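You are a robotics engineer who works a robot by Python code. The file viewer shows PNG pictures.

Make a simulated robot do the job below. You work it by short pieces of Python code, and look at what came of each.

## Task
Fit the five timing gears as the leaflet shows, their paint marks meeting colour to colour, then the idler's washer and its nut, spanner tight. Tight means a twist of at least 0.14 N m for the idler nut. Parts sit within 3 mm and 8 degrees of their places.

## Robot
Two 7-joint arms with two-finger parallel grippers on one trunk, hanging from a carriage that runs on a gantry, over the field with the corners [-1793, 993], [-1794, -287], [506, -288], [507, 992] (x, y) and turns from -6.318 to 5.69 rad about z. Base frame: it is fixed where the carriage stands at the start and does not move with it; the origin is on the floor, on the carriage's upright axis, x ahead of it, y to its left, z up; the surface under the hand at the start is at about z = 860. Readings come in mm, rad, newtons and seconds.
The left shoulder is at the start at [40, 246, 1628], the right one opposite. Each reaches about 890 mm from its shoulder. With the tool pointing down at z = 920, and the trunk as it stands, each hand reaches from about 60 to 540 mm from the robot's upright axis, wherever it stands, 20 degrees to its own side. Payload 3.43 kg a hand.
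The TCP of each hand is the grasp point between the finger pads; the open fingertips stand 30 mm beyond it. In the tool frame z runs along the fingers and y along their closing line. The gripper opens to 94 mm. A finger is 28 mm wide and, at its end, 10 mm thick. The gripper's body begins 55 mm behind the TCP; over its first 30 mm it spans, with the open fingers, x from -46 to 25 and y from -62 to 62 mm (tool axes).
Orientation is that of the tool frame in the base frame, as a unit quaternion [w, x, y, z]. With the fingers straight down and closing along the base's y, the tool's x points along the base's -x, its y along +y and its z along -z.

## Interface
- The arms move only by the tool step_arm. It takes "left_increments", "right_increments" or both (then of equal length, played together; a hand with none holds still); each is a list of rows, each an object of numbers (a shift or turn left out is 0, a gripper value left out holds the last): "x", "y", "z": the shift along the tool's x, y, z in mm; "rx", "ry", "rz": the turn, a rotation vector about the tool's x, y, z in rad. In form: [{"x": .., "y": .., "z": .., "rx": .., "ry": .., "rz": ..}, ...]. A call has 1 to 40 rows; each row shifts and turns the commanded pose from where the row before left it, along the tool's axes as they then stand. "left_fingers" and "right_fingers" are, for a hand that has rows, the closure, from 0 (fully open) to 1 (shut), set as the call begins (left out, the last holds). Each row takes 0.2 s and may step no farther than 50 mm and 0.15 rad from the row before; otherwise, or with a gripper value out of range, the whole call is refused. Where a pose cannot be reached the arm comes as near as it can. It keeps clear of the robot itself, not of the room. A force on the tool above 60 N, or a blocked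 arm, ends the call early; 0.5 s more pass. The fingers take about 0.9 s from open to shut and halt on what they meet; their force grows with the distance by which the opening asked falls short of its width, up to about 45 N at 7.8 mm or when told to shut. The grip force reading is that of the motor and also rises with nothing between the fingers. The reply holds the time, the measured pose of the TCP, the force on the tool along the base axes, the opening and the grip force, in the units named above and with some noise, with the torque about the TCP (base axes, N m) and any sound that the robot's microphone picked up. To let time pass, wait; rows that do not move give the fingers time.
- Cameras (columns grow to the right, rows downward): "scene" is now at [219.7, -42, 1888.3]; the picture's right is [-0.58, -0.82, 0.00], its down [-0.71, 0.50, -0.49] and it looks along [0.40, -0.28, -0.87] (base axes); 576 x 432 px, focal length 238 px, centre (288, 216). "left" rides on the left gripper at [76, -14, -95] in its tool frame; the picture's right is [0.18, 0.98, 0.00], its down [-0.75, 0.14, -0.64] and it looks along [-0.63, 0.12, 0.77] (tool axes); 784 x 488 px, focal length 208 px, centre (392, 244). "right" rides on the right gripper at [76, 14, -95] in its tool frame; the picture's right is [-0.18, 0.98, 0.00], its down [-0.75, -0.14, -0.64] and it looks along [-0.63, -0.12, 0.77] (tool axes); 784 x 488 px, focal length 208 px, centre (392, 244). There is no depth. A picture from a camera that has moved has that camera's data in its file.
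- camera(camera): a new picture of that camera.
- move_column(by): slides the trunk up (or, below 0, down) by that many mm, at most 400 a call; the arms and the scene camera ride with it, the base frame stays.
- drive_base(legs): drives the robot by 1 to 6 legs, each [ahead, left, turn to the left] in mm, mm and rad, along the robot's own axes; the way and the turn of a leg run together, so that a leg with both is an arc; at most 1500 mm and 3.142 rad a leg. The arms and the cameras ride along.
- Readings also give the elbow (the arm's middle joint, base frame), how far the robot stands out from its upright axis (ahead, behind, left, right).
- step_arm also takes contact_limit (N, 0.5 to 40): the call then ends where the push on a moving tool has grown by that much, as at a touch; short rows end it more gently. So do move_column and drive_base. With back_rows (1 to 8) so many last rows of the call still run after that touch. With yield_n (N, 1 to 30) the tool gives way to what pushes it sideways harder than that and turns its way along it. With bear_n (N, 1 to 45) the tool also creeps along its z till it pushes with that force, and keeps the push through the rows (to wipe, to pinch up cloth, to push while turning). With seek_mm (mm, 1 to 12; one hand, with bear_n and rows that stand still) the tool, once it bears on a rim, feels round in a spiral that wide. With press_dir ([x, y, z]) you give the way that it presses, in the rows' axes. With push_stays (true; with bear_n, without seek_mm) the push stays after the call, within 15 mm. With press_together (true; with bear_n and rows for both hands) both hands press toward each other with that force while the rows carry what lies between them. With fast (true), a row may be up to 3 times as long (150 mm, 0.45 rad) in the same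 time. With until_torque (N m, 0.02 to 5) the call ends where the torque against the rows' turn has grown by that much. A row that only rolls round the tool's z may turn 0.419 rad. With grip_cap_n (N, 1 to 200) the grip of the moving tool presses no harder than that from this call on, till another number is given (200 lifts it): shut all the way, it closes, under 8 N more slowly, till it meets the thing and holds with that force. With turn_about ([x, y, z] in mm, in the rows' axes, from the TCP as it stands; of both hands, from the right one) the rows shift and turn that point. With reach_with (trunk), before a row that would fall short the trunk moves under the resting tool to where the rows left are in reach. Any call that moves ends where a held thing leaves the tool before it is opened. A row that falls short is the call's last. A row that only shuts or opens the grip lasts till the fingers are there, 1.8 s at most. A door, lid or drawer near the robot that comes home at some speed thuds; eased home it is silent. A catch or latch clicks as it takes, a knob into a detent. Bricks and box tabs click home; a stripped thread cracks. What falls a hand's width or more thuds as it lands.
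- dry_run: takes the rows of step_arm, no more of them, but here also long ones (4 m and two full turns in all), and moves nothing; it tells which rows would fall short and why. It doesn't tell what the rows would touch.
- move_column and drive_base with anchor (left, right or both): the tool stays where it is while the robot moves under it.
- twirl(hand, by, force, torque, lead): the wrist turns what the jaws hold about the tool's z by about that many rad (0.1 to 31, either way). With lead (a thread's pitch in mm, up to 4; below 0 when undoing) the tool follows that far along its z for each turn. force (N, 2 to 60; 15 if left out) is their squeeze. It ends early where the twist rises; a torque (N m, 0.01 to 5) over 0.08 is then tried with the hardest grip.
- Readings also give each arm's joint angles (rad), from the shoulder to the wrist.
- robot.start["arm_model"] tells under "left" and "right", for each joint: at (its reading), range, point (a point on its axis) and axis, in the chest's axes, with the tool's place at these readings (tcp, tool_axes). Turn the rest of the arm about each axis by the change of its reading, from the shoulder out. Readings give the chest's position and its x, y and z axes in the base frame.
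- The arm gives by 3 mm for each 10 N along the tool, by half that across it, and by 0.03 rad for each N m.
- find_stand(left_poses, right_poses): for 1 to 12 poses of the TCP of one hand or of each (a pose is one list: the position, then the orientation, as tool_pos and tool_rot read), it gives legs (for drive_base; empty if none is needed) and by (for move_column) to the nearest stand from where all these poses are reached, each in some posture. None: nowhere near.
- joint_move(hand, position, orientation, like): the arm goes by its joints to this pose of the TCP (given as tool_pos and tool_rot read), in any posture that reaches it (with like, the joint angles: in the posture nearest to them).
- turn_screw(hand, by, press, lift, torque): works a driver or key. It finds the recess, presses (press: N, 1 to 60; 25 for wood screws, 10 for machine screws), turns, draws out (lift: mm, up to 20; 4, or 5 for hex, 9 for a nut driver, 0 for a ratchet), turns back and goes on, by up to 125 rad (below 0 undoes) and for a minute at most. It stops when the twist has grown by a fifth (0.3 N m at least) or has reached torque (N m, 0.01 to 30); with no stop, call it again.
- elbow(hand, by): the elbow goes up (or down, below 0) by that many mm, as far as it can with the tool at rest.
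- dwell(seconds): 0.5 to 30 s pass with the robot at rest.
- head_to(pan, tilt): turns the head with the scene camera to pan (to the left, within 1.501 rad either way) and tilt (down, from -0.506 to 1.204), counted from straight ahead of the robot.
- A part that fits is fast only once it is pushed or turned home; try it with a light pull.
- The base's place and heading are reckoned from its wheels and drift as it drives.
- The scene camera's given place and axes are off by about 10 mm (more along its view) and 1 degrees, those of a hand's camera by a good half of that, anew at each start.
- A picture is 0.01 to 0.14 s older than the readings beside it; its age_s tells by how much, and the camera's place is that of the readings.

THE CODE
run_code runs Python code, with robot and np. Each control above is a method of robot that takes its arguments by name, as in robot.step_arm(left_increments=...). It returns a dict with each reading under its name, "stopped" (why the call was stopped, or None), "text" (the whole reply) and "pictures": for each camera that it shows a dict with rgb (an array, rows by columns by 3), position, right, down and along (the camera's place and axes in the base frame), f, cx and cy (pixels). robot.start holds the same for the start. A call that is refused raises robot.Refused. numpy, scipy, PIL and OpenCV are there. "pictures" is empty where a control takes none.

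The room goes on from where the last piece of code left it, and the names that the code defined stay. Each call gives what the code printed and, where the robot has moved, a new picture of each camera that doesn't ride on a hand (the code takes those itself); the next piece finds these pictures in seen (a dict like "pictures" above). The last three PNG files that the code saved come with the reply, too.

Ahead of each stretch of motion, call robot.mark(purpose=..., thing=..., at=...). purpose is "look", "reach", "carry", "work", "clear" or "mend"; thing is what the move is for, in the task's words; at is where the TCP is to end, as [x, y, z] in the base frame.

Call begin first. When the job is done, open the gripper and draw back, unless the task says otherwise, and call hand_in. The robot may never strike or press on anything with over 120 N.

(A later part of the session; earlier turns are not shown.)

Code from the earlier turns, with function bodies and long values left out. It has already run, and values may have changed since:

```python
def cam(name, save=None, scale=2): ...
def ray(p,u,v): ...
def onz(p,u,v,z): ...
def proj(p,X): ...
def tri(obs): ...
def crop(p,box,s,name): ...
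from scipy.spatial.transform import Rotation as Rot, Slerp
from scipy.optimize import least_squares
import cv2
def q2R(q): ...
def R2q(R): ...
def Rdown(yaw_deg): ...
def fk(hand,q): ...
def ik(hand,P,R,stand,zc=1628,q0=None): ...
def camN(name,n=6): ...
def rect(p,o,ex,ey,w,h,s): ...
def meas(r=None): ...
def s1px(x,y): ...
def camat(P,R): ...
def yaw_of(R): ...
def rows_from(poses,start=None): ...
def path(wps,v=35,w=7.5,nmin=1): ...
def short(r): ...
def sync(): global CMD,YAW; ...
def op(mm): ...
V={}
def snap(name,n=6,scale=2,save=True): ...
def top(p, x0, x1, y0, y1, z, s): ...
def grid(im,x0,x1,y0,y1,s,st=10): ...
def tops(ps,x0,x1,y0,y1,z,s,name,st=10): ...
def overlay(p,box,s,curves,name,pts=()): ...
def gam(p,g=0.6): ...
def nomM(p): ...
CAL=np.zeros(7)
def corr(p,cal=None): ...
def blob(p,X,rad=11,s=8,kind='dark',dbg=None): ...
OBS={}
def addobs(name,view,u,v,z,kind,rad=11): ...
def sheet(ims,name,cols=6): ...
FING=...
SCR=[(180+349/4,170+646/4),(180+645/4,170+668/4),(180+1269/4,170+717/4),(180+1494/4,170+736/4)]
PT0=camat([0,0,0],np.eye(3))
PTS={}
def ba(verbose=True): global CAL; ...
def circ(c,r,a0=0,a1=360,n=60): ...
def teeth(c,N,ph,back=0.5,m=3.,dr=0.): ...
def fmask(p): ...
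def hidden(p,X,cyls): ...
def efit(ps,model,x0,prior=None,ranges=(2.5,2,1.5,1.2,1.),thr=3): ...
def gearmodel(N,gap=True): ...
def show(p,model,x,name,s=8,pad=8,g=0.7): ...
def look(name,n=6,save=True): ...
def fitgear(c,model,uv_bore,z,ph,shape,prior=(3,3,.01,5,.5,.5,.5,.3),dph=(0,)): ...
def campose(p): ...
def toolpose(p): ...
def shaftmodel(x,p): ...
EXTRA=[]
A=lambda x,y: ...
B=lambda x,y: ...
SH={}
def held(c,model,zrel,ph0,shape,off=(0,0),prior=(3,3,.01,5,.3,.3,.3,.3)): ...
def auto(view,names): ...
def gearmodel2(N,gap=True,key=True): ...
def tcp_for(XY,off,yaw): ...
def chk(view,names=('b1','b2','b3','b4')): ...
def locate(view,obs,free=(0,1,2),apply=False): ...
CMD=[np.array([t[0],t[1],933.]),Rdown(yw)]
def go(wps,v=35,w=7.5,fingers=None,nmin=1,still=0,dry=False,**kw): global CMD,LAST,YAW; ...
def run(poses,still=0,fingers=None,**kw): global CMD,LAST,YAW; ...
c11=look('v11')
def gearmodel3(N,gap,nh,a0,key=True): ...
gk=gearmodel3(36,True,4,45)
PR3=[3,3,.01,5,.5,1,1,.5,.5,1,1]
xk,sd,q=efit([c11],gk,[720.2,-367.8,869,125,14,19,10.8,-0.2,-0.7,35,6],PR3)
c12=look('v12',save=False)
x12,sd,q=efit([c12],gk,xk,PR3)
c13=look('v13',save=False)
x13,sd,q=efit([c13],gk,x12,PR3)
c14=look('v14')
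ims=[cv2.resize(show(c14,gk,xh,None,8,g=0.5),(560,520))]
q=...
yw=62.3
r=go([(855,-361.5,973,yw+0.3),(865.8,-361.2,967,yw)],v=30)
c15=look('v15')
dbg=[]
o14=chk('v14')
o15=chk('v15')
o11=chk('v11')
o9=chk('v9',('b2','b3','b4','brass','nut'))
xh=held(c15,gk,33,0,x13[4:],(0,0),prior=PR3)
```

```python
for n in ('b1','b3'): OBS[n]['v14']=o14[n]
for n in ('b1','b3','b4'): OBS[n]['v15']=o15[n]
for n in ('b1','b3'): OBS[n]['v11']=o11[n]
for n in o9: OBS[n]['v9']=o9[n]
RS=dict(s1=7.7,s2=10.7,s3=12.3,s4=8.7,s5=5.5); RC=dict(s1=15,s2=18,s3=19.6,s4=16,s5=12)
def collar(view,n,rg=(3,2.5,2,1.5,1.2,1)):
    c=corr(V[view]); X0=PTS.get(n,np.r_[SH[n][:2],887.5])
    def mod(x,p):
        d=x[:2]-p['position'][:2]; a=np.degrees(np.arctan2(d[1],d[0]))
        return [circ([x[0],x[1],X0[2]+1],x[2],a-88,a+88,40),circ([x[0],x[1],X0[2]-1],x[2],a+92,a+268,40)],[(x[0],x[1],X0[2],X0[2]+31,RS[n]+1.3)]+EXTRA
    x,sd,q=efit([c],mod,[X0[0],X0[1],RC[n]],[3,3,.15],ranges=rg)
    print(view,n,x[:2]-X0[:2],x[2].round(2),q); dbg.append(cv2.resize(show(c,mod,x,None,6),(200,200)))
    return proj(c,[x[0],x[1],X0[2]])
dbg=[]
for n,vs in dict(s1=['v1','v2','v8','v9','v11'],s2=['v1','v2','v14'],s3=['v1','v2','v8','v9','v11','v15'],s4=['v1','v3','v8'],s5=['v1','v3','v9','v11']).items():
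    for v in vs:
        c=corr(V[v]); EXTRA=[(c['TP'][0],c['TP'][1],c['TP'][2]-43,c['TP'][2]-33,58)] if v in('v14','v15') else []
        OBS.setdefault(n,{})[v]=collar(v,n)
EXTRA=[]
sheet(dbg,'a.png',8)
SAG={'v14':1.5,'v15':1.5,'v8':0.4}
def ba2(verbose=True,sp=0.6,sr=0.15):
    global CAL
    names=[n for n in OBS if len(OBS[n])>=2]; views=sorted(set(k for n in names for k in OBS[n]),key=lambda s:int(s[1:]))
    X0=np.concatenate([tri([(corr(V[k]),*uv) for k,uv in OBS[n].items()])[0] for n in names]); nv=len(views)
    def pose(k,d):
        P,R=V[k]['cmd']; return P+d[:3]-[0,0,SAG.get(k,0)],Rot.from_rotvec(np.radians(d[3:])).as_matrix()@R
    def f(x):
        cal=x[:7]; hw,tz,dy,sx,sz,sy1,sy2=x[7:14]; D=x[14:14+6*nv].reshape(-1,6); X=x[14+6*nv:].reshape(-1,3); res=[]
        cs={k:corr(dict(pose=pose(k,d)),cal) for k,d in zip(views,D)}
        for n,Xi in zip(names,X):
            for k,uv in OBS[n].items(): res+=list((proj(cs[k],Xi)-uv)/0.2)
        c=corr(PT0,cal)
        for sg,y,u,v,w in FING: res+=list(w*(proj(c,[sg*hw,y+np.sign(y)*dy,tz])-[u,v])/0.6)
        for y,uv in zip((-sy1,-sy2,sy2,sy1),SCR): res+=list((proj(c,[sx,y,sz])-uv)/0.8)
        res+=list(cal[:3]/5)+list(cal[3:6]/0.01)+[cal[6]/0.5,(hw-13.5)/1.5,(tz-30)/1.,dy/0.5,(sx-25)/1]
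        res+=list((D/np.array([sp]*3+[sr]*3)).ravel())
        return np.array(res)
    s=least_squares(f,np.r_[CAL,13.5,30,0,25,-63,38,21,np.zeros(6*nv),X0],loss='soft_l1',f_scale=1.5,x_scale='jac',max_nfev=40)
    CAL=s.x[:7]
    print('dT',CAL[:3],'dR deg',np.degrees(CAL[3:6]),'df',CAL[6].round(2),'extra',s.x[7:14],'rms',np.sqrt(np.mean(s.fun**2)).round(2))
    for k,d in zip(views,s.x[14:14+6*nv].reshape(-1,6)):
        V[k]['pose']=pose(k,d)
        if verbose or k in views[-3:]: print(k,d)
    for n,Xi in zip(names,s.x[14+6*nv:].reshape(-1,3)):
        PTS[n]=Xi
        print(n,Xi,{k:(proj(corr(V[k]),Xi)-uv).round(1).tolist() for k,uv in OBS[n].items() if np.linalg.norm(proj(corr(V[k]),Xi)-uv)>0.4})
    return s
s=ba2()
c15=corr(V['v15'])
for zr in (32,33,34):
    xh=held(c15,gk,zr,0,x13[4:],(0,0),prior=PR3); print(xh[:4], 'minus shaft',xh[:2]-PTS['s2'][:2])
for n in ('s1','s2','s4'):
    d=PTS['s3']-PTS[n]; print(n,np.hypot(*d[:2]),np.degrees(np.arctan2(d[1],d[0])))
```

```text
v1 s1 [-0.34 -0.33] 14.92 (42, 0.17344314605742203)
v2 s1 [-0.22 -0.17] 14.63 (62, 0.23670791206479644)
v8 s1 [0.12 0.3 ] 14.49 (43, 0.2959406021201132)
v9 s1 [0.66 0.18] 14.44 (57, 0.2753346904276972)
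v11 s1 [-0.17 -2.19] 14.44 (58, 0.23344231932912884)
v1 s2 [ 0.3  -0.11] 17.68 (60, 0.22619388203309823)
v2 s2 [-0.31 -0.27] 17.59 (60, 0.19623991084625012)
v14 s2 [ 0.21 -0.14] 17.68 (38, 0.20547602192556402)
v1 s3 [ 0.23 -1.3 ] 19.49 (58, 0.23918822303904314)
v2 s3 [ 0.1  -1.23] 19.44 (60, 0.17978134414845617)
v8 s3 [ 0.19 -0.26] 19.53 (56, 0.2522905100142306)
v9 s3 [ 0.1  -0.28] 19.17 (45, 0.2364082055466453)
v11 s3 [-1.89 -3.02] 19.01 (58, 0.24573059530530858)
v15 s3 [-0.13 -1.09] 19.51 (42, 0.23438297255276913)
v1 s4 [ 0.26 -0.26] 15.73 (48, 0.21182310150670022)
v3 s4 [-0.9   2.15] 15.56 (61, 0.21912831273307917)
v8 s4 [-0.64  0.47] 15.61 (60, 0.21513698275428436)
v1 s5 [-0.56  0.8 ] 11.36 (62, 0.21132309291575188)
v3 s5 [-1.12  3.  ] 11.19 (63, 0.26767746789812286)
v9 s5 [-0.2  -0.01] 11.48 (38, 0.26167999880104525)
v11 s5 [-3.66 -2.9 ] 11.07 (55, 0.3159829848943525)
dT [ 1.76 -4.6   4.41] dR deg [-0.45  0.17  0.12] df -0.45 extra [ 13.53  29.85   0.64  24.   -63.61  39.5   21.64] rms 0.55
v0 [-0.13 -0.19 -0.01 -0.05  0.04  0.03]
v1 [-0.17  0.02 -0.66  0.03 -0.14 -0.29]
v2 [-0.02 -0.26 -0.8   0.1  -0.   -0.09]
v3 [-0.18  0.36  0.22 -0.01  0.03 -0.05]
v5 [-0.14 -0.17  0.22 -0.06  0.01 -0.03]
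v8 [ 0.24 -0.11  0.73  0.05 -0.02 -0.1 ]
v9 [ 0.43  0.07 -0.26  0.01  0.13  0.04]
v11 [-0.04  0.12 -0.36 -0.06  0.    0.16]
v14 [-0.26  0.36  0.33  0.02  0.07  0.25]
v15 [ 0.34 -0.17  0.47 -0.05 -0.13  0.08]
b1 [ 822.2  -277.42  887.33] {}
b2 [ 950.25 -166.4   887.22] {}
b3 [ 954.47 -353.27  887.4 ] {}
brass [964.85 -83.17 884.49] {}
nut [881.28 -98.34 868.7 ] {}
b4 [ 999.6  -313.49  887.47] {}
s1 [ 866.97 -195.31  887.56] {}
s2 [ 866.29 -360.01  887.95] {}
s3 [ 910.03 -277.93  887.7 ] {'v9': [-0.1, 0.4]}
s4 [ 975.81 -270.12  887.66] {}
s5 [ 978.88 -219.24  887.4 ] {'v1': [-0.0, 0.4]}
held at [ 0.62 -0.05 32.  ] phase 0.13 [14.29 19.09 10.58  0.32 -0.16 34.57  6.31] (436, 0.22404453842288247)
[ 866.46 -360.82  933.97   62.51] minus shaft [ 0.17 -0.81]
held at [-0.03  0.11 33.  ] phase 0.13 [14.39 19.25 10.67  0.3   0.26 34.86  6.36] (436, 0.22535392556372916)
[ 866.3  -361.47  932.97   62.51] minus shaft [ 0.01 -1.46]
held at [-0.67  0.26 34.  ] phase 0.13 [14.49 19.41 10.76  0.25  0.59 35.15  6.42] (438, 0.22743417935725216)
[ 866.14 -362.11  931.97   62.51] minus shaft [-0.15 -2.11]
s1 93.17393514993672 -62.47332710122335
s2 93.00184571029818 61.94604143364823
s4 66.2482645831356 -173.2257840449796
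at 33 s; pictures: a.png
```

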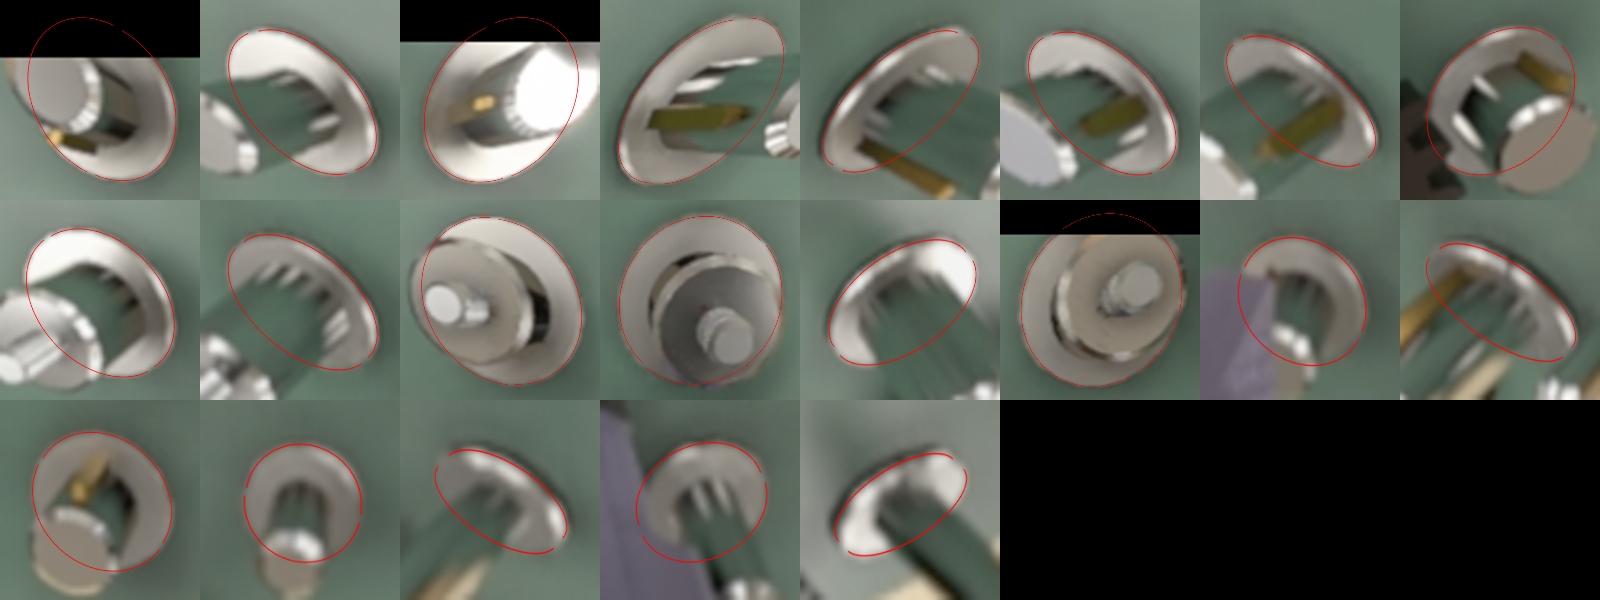

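```python
t=CMD[0][:2]+[-0.25,0.42]; yw=61.8
robot.mark(purpose='carry',thing='black timing gear (red mark)',at=[float(t[0]),float(t[1]),932])
r=go([(t[0],t[1],964,yw),(t[0],t[1],929.5,yw)],v=4,contact_limit=20,still=2)
c16=look('v16'); o=chk('v16'); V['v16']['pose']=locate('v16',o,(0,1,2,5)); c16=corr(V['v16']); print(c16['TP'])
xh=held(c16,gk,31.4,0,x13[4:],(1,0),prior=PR3); print(xh[:4])
crop(gam(c16),(300,110,500,290),6,'a.png')
```

```text
t 35.3 P [ 866.2 -362.1  931.3] yaw 62.2 tilt [ 0.06 -0.1 ] F [0.7, 0.8, -0.8] T [-0.04, 0.12, 0.0] open 36.4 grip 44.3 q [0.093, 0.122, -0.428, 1.131, -0.367, -1.136, -0.51] elb [759.4, -66.9, 1293.2] stopped: None
   > left joints allow a turn about the tool's z of: [4.538, -1.745]
   rows 12 CMD [ 865.55 -360.78  929.5 ] 61.8
v16 tool [ 865.55 -360.78  929.5 ] yaw 61.80 tilt [0. 0.] minus cmd [0. 0. 0.] sd [0. 0. 0.]
v16 b1 shift [1.03 0.18]
v16 b3 shift [-1.45  1.61]
v16 b4 shift [-2.11  0.48]
shift {0: np.float64(0.21), 1: np.float64(-0.23), 2: np.float64(2.39), 5: np.float64(0.09)} rms px 0.18
[ 865.76 -361.01  931.89]
held at [ 0.82 -0.04 31.4 ] phase 0.26 [14.12 19.14 11.04  0.06 -0.5  34.58  6.03] (439, 0.24034790751945334)
[ 866.1  -360.27  900.49   62.15]
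at 35 s; pictures: scene, v16.png, a.png
```

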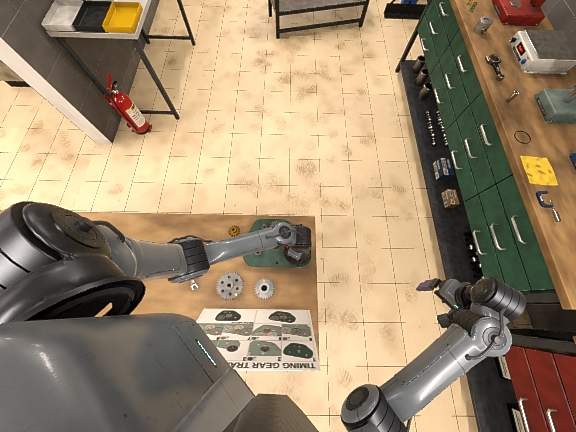

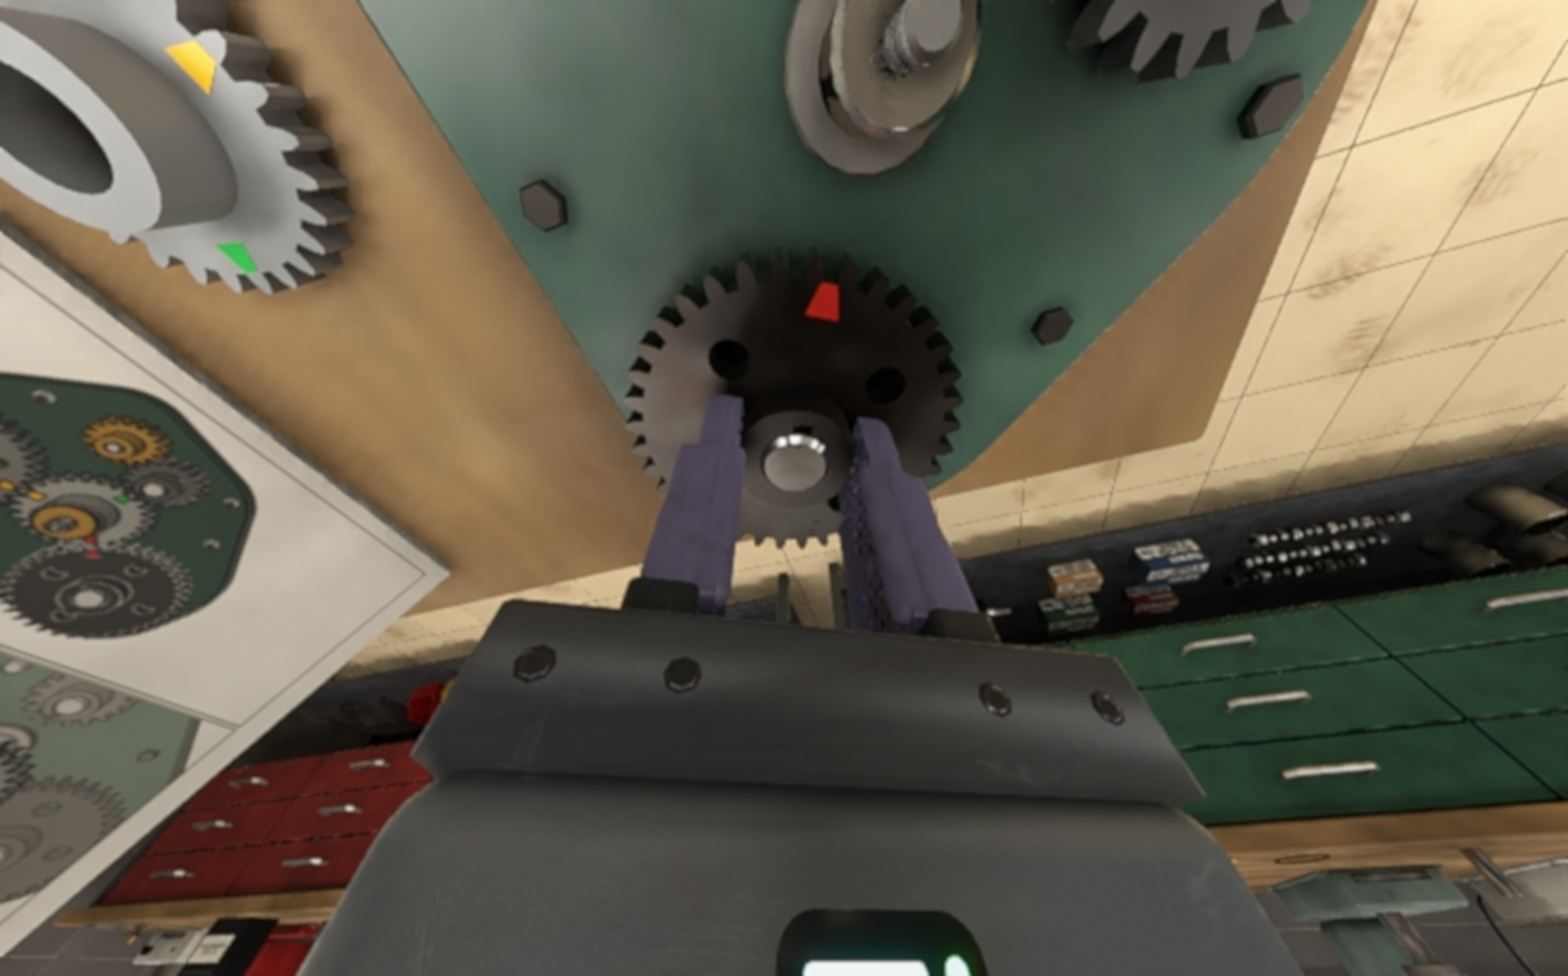

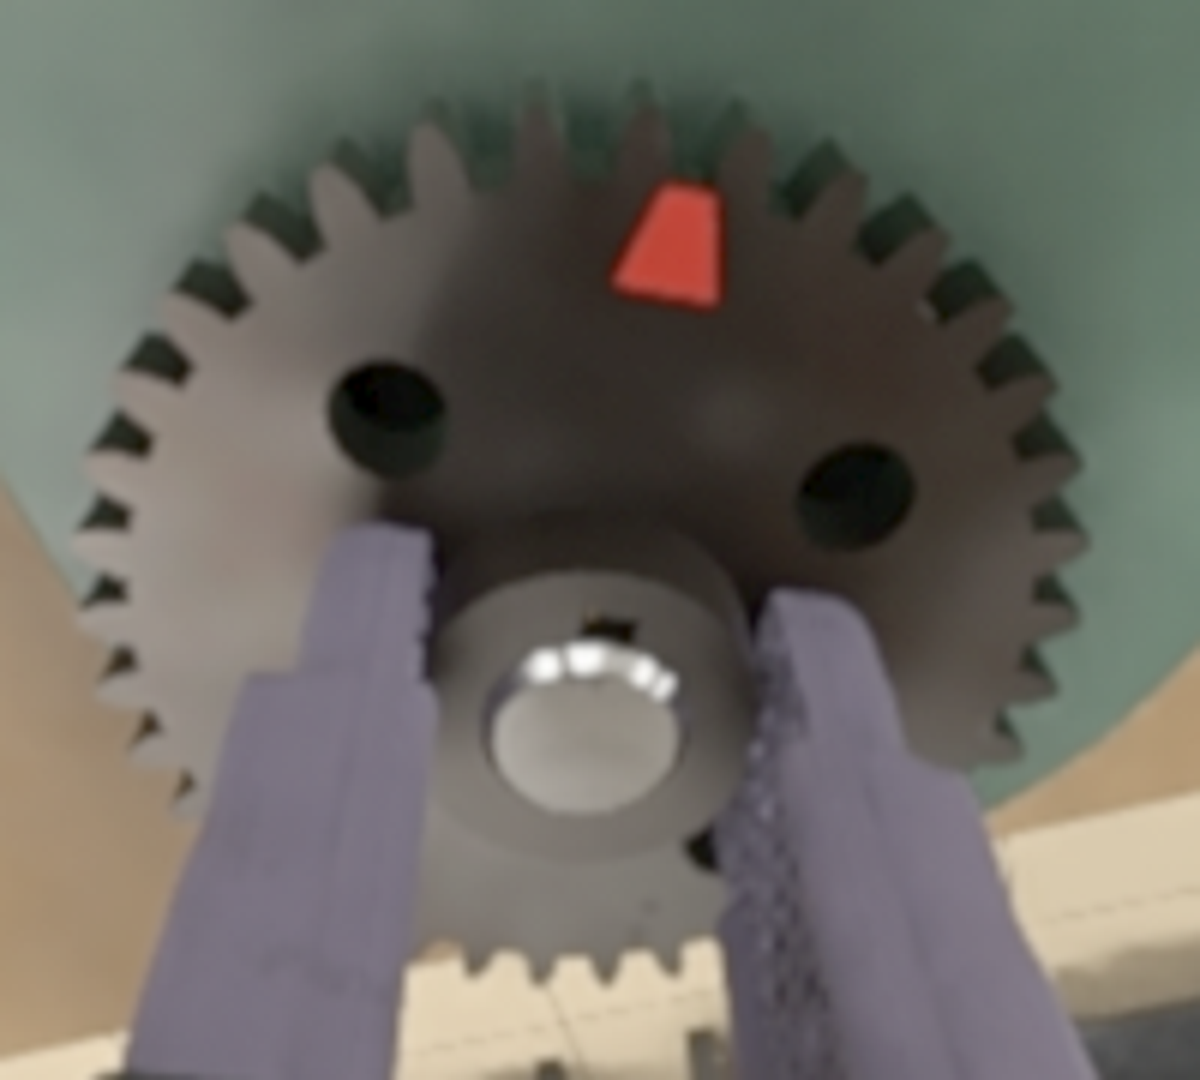

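```python
robot.mark(purpose='clear',thing='black timing gear (red mark)',at=[float(t[0]),float(t[1]),932])
r=go([(t[0],t[1],931.5,yw)],fingers=op(56),still=2)
assert r['left_opening']>45
robot.mark(purpose='reach',thing='grey timing gear (yellow mark)',at=[728,-87,902])
go([(862,-354,968,61),(803,-236,1005,46)])
c17=look('v17'); o17=chk('v17')
go([(742,-115,985,38),(728,-87,945,36.5)])
c18=look('v18'); o18=chk('v18',('nut','brass','b1'))
tops([c18,c18],660,800,-157,-17,[870.4,884.5],6,'a.png')
```

```text
t 36.0 P [ 866.6 -361.4  931.8] yaw 62.2 tilt [ 0.06 -0.1 ] F [-0.1, -0.9, 0.5] T [0.03, 0.01, 0.02] open 55.5 grip 0.2 q [0.094, 0.122, -0.428, 1.127, -0.367, -1.136, -0.51] elb [760.4, -62.8, 1295.7] stopped: None
   > left joints allow a turn about the tool's z of: [4.538, -1.745]
   rows 3 CMD [ 865.55 -360.78  931.5 ] 61.8
t 37.7 P [ 805.  -237.7 1005.4] yaw 46.1 tilt [0.06 0.15] F [-0.5, 0.0, -0.3] T [-0.01, 0.02, -0.03] open 55.5 grip 0.1 q [-0.342, 0.298, -0.304, 1.765, -0.632, -1.292, -0.541] elb [704.6, 78.2, 1309.6] stopped: None
   > left joints allow a turn about the tool's z of: [4.189, -2.967]
   rows 6 CMD [ 803. -236. 1005.] 46.0
v17 tool [ 803. -236. 1005.] yaw 46.00 tilt [0. 0.] minus cmd [0. 0. 0.] sd [0. 0. 0.]
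v17 b1 shift [-0.9   0.69]
v17 b3 shift [-0.56  1.92]
v17 b4 shift [0.53 2.53]
t 39.5 P [728.  -90.3 946.4] yaw 36.8 tilt [0.18 0.18] F [0.6, 0.1, 0.2] T [0.01, -0.02, -0.01] open 55.5 grip 0.1 q [-0.543, 0.658, -0.663, 1.751, -0.157, -0.925, -0.686] elb [747.4, 180.2, 1378.6] stopped: None
   > left joints allow a turn about the tool's z of: [3.665, -2.269]
   rows 7 CMD [728. -87. 945.] 36.5
v18 tool [728. -87. 945.] yaw 36.50 tilt [0. 0.] minus cmd [0. 0. 0.] sd [0. 0. 0.]
v18 nut shift [0.73 0.69]
v18 b1 shift [ 0.66 -0.9 ]
at 39 s; pictures: scene, v17.png, v18.png, a.png
```

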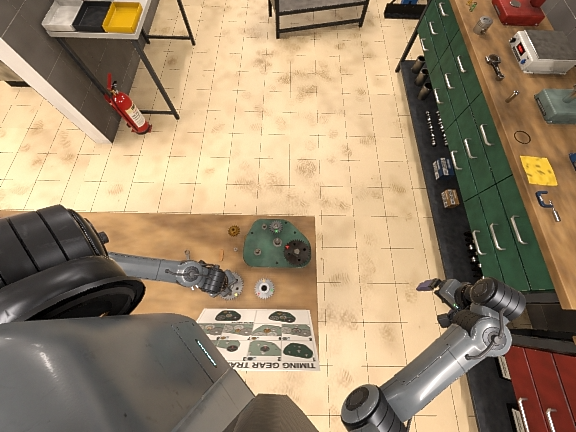

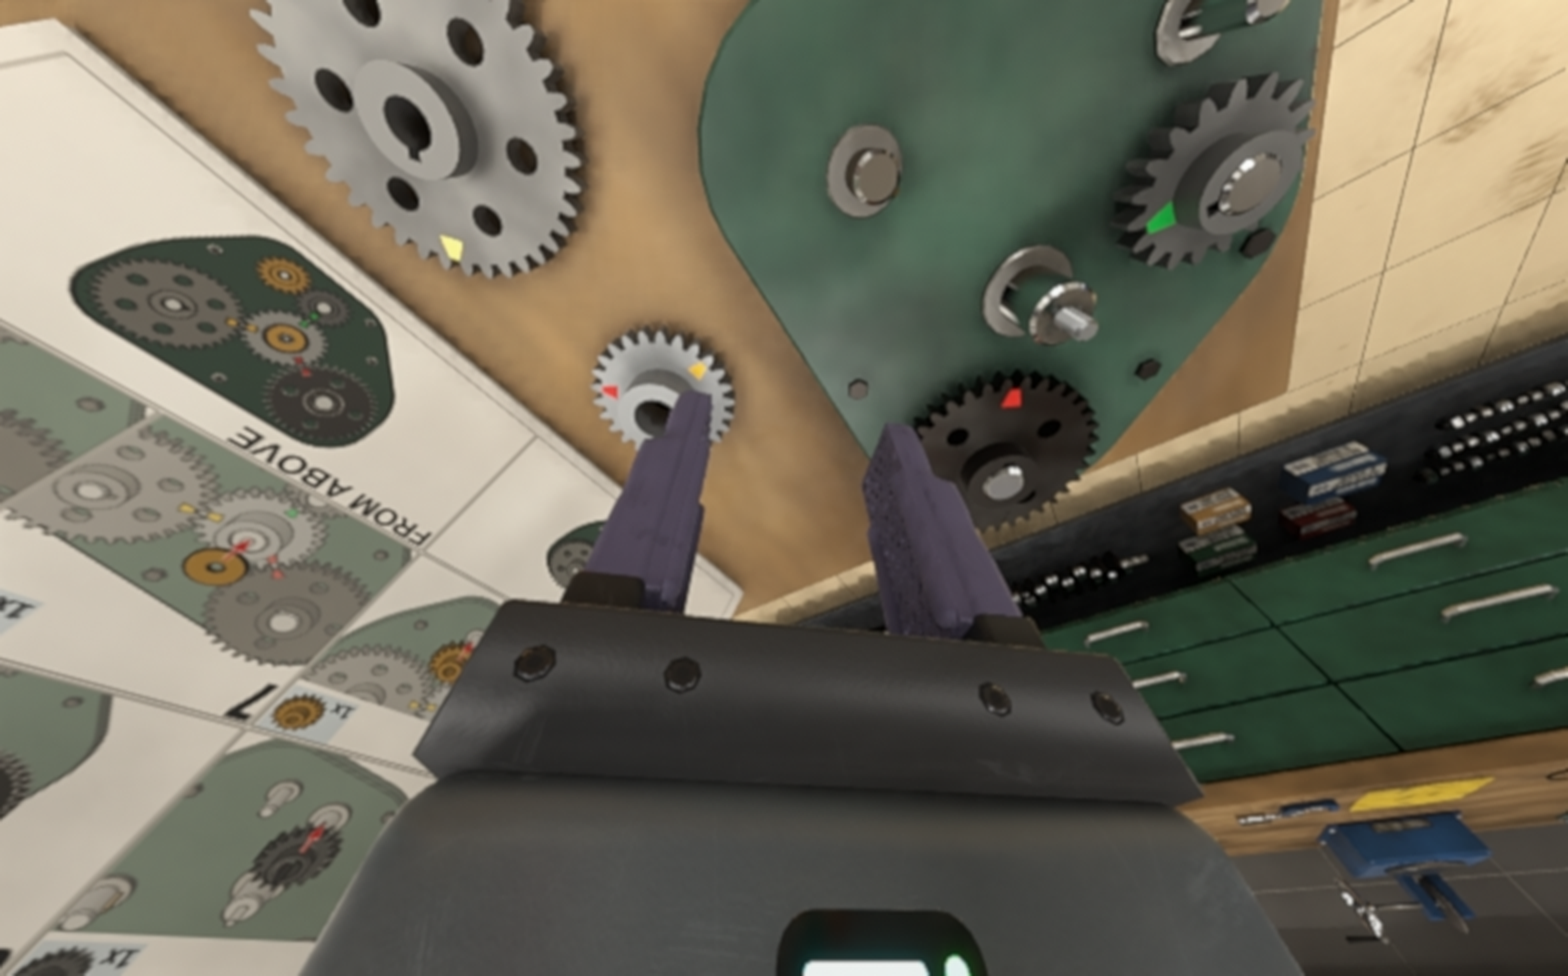

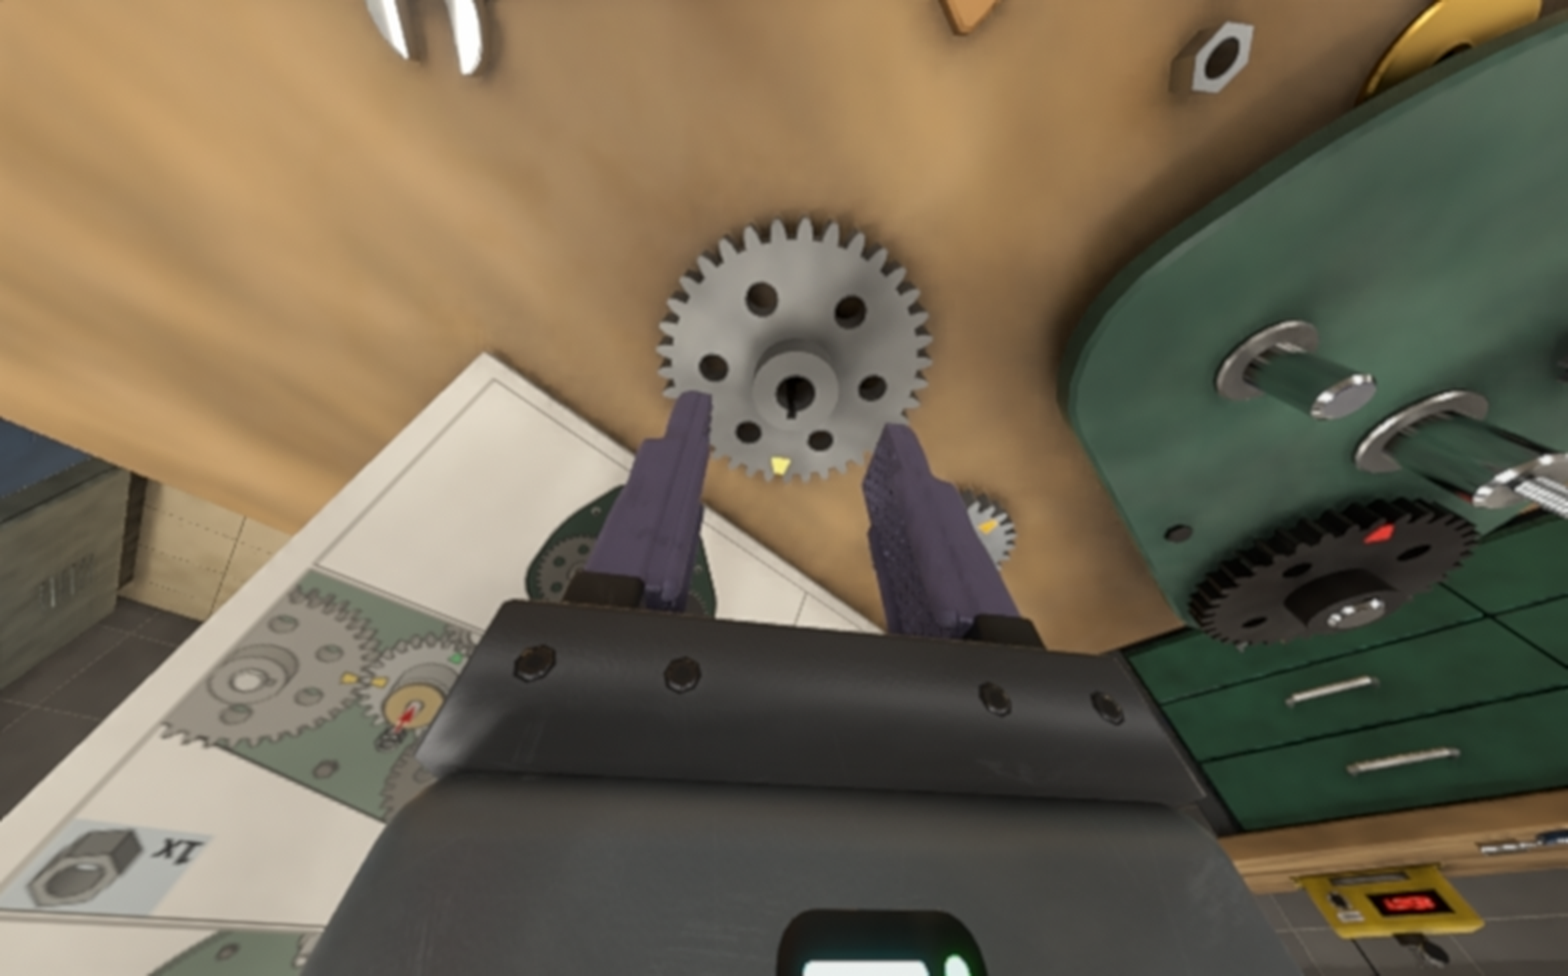

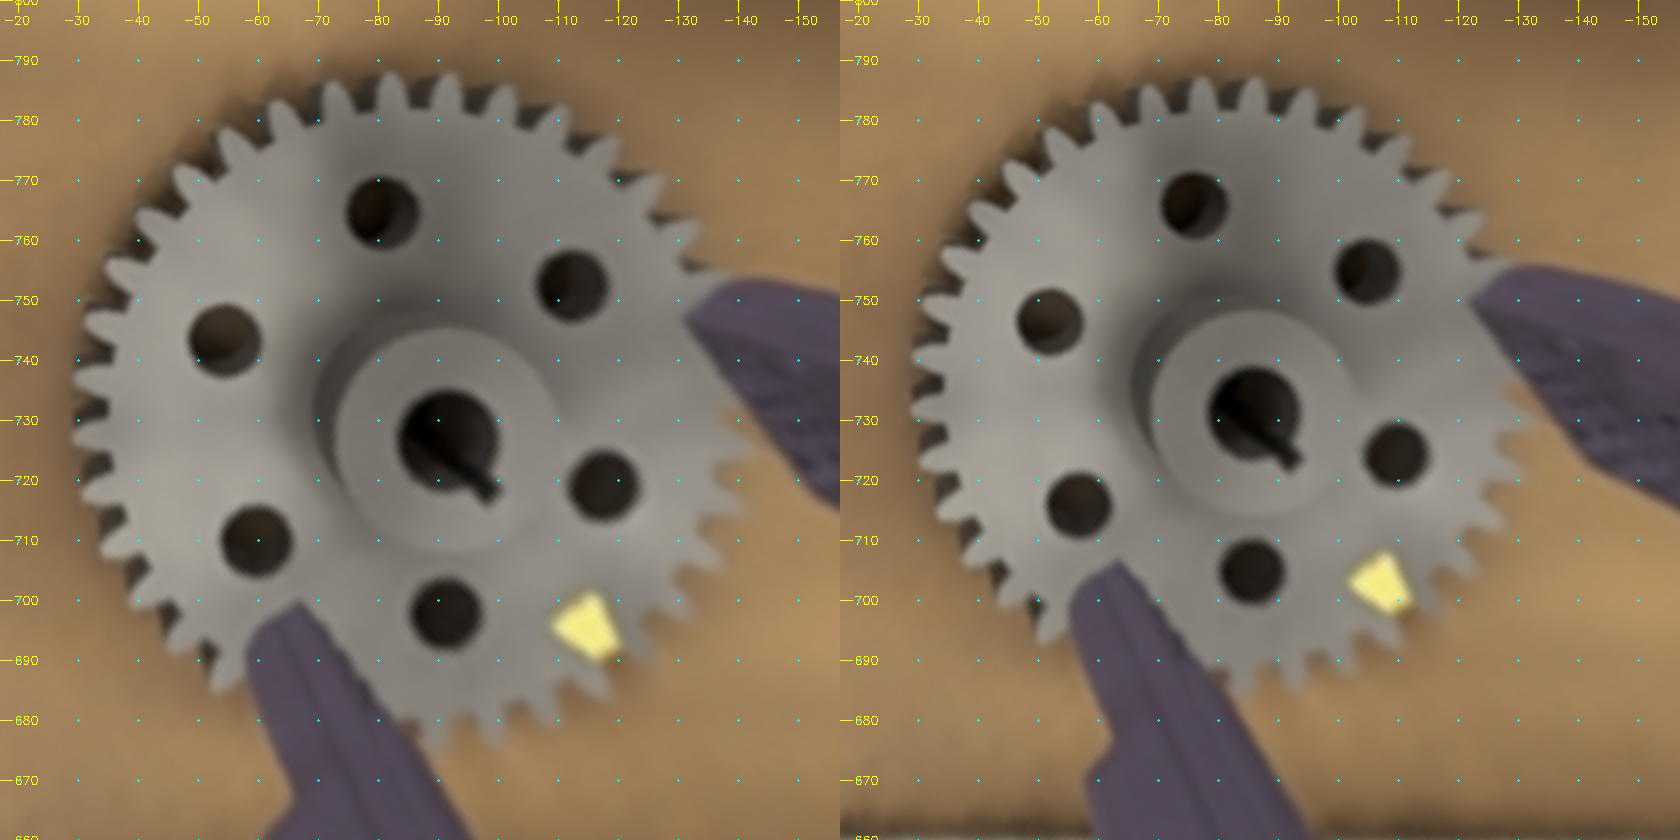

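```python
gg=gearmodel3(36,True,6,30)
xg,sd,q=efit([c18],gg,[731.2,-86,870.4,219.2,14,17,7.7,0,-0.5,33.7,6],PR3); print(xg,q)
assert q[0]>450 and q[1]<0.21
robot.mark(purpose='reach',thing='grey timing gear (yellow mark)',at=[float(xg[0]),float(xg[1]),903])
r=go([(xg[0],xg[1],920,xg[3]-180)],v=20)
r=go([(xg[0],xg[1],902.7,xg[3]-180)],v=10,contact_limit=8)
c19=look('v19',save=False)
x19,sd,q=efit([c19],gg,xg,PR3); print(x19,q)
if not r['stopped'] and q[0]>400 and q[1]<0.22 and np.hypot(*(x19[:2]-xg[:2]))<1.5:
    r=go([(x19[0],x19[1],902.7,x19[3]-180)],fingers=1.0)
    c20=look('v20')
    x20,sd,q=efit([c20],gg,x19,PR3); print(x20,q,c20['TR'].T@(x20[:3]-c20['TP']))
    show(c20,gg,x20,'b.png',6)
else: show(c19,gg,x19,'b.png',6)
```

```text
[731.11 -85.96 870.4  218.98  14.19  17.18   7.5    0.05   0.02  33.84   5.79] (623, 0.1545369456433862)
t 40.4 P [731.3 -87.2 920.4] yaw 39.2 tilt [0.18 0.18] F [-0.5, 1.0, -0.5] T [0.02, 0.02, 0.01] open 55.5 grip 0.1 q [-0.511, 0.616, -0.667, 1.646, -0.145, -0.871, -0.682] elb [741.1, 165.7, 1365.6] stopped: None
   > left joints allow a turn about the tool's z of: [3.84, -2.269]
   rows 2 CMD [731.11 -85.96 920.  ] 38.98
t 41.4 P [731.4 -88.4 903.2] yaw 39.2 tilt [0.11 0.04] F [0.0, 0.0, -0.7] T [-0.01, -0.03, 0.02] open 55.5 grip 0.2 q [-0.48, 0.588, -0.684, 1.573, -0.133, -0.834, -0.698] elb [738.4, 157.7, 1359.4] stopped: None
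   > left joints allow a turn about the tool's z of: [3.84, -2.269]
   rows 2 CMD [731.11 -85.96 902.7 ] 38.98
v19 tool [731.11 -85.96 902.7 ] yaw 38.98 tilt [0. 0.] minus cmd [0. 0. 0.] sd [0. 0. 0.]
[730.5  -85.95 870.4  219.06  14.27  17.24   7.62   0.15   0.24  33.76   5.96] (524, 0.16827065247247422)
t 42.3 P [728.9 -88.7 902.8] yaw 39.2 tilt [0.11 0.04] F [-0.2, -0.5, 0.9] T [-0.3, -0.26, 0.02] open 32.4 grip 44.6 q [-0.48, 0.588, -0.688, 1.573, -0.127, -0.834, -0.7] elb [738.4, 157.7, 1359.4] stopped: None
   > left joints allow a turn about the tool's z of: [3.84, -2.269]
   rows 1 CMD [730.5  -85.95 902.7 ] 39.06
v20 tool [730.5  -85.95 902.7 ] yaw 39.06 tilt [0. 0.] minus cmd [0. 0. 0.] sd [0. 0. 0.]
[730.75 -85.76 870.4  219.16  14.33  17.34   7.66   0.12   0.13  33.67   6.01] (494, 0.15486881103593406) [ 0.31  0.01 32.3 ]
at 42 s; pictures: scene, v20.png, b.png
```

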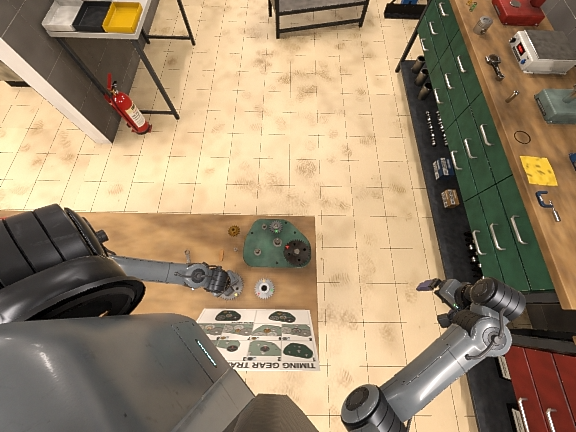

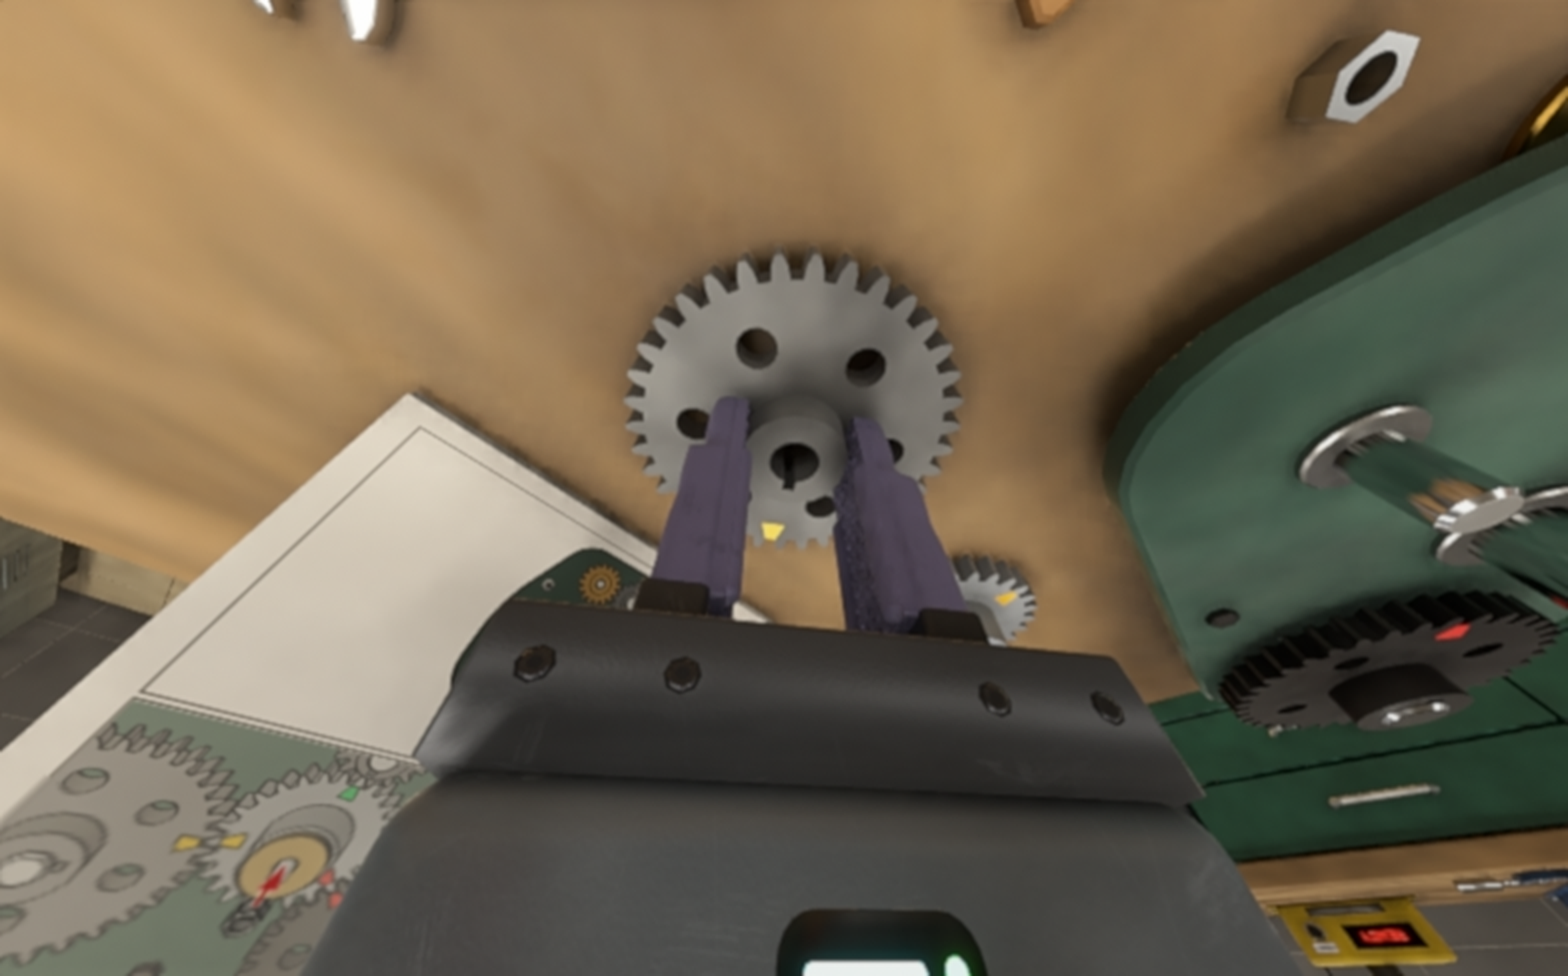

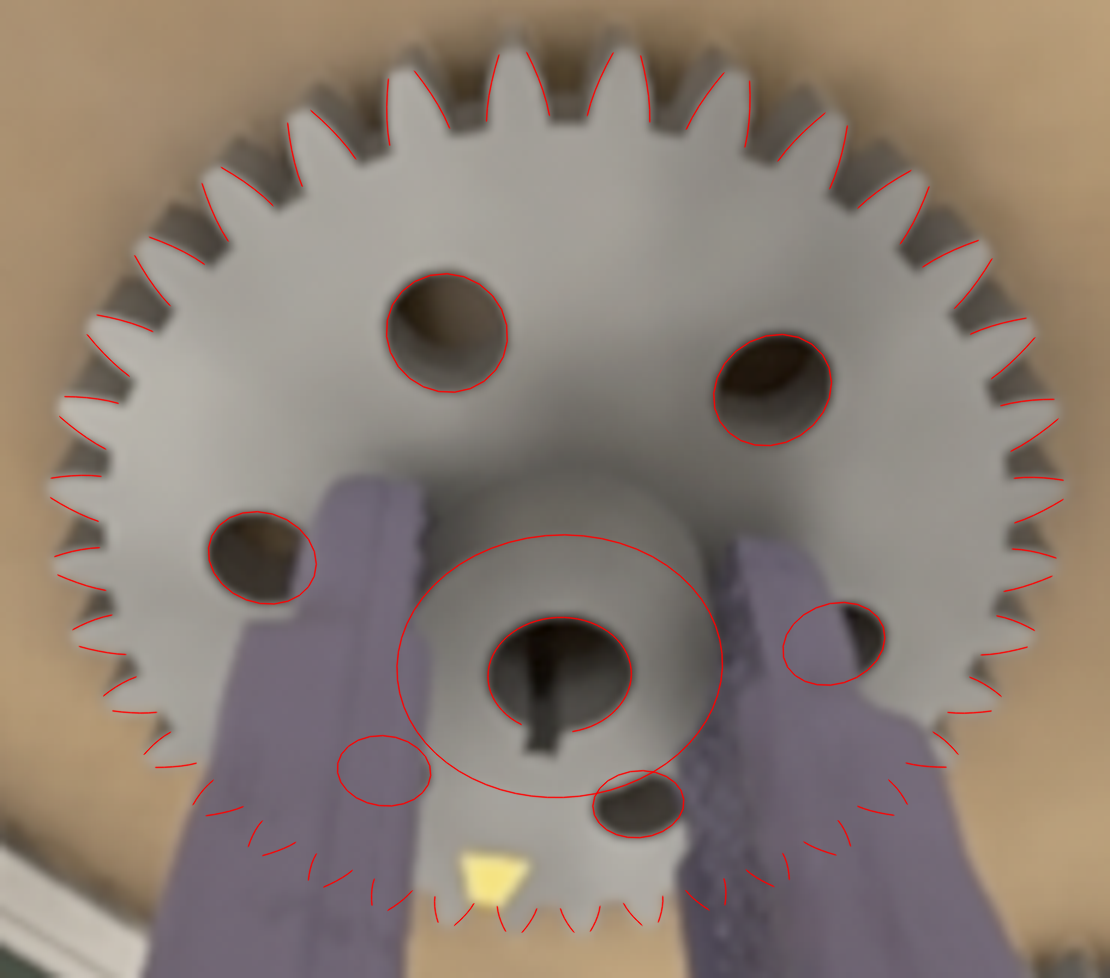

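```python
yw=117.4; t=tcp_for(PTS['s1'],[0.7,0],yw)
robot.mark(purpose='carry',thing='grey timing gear (yellow mark)',at=[float(t[0]),float(t[1]),932])
r=go([(736,-90,940,45),(820,-158,976,100),(t[0],t[1],967,yw)],v=32)
c21=look('v21'); dbg=[]; o21=chk('v21',('b1','b2','b3','b4','brass','nut'))
print(o21.keys())
sheet(dbg,'a.png')
```

```text
t 45.2 P [ 868.6 -197.9  967.2] yaw 117.5 tilt [-0.08  0.31] F [0.4, -0.2, -8.3] T [0.02, 0.01, -0.02] open 32.4 grip 44.4 q [-0.386, 0.103, 0.002, 1.628, -0.29, -1.232, 0.012] elb [656.9, 49.8, 1303.6] stopped: None
   > left joints allow a turn about the tool's z of: [5.236, -1.396]
   rows 12 CMD [ 867.29 -195.93  967.  ] 117.4
v21 tool [ 867.29 -195.93  967.  ] yaw 117.40 tilt [0. 0.] minus cmd [0. 0. 0.] sd [0. 0. 0.]
v21 b1 shift [ 0.08 -0.65]
v21 b2 shift [-5.81 -5.27]
v21 brass shift [0.23 0.47]
v21 nut shift [ 0.06 -0.04]
dict_keys(['b1', 'b2', 'brass', 'nut'])
at 45 s; pictures: scene, v21.png, a.png
```

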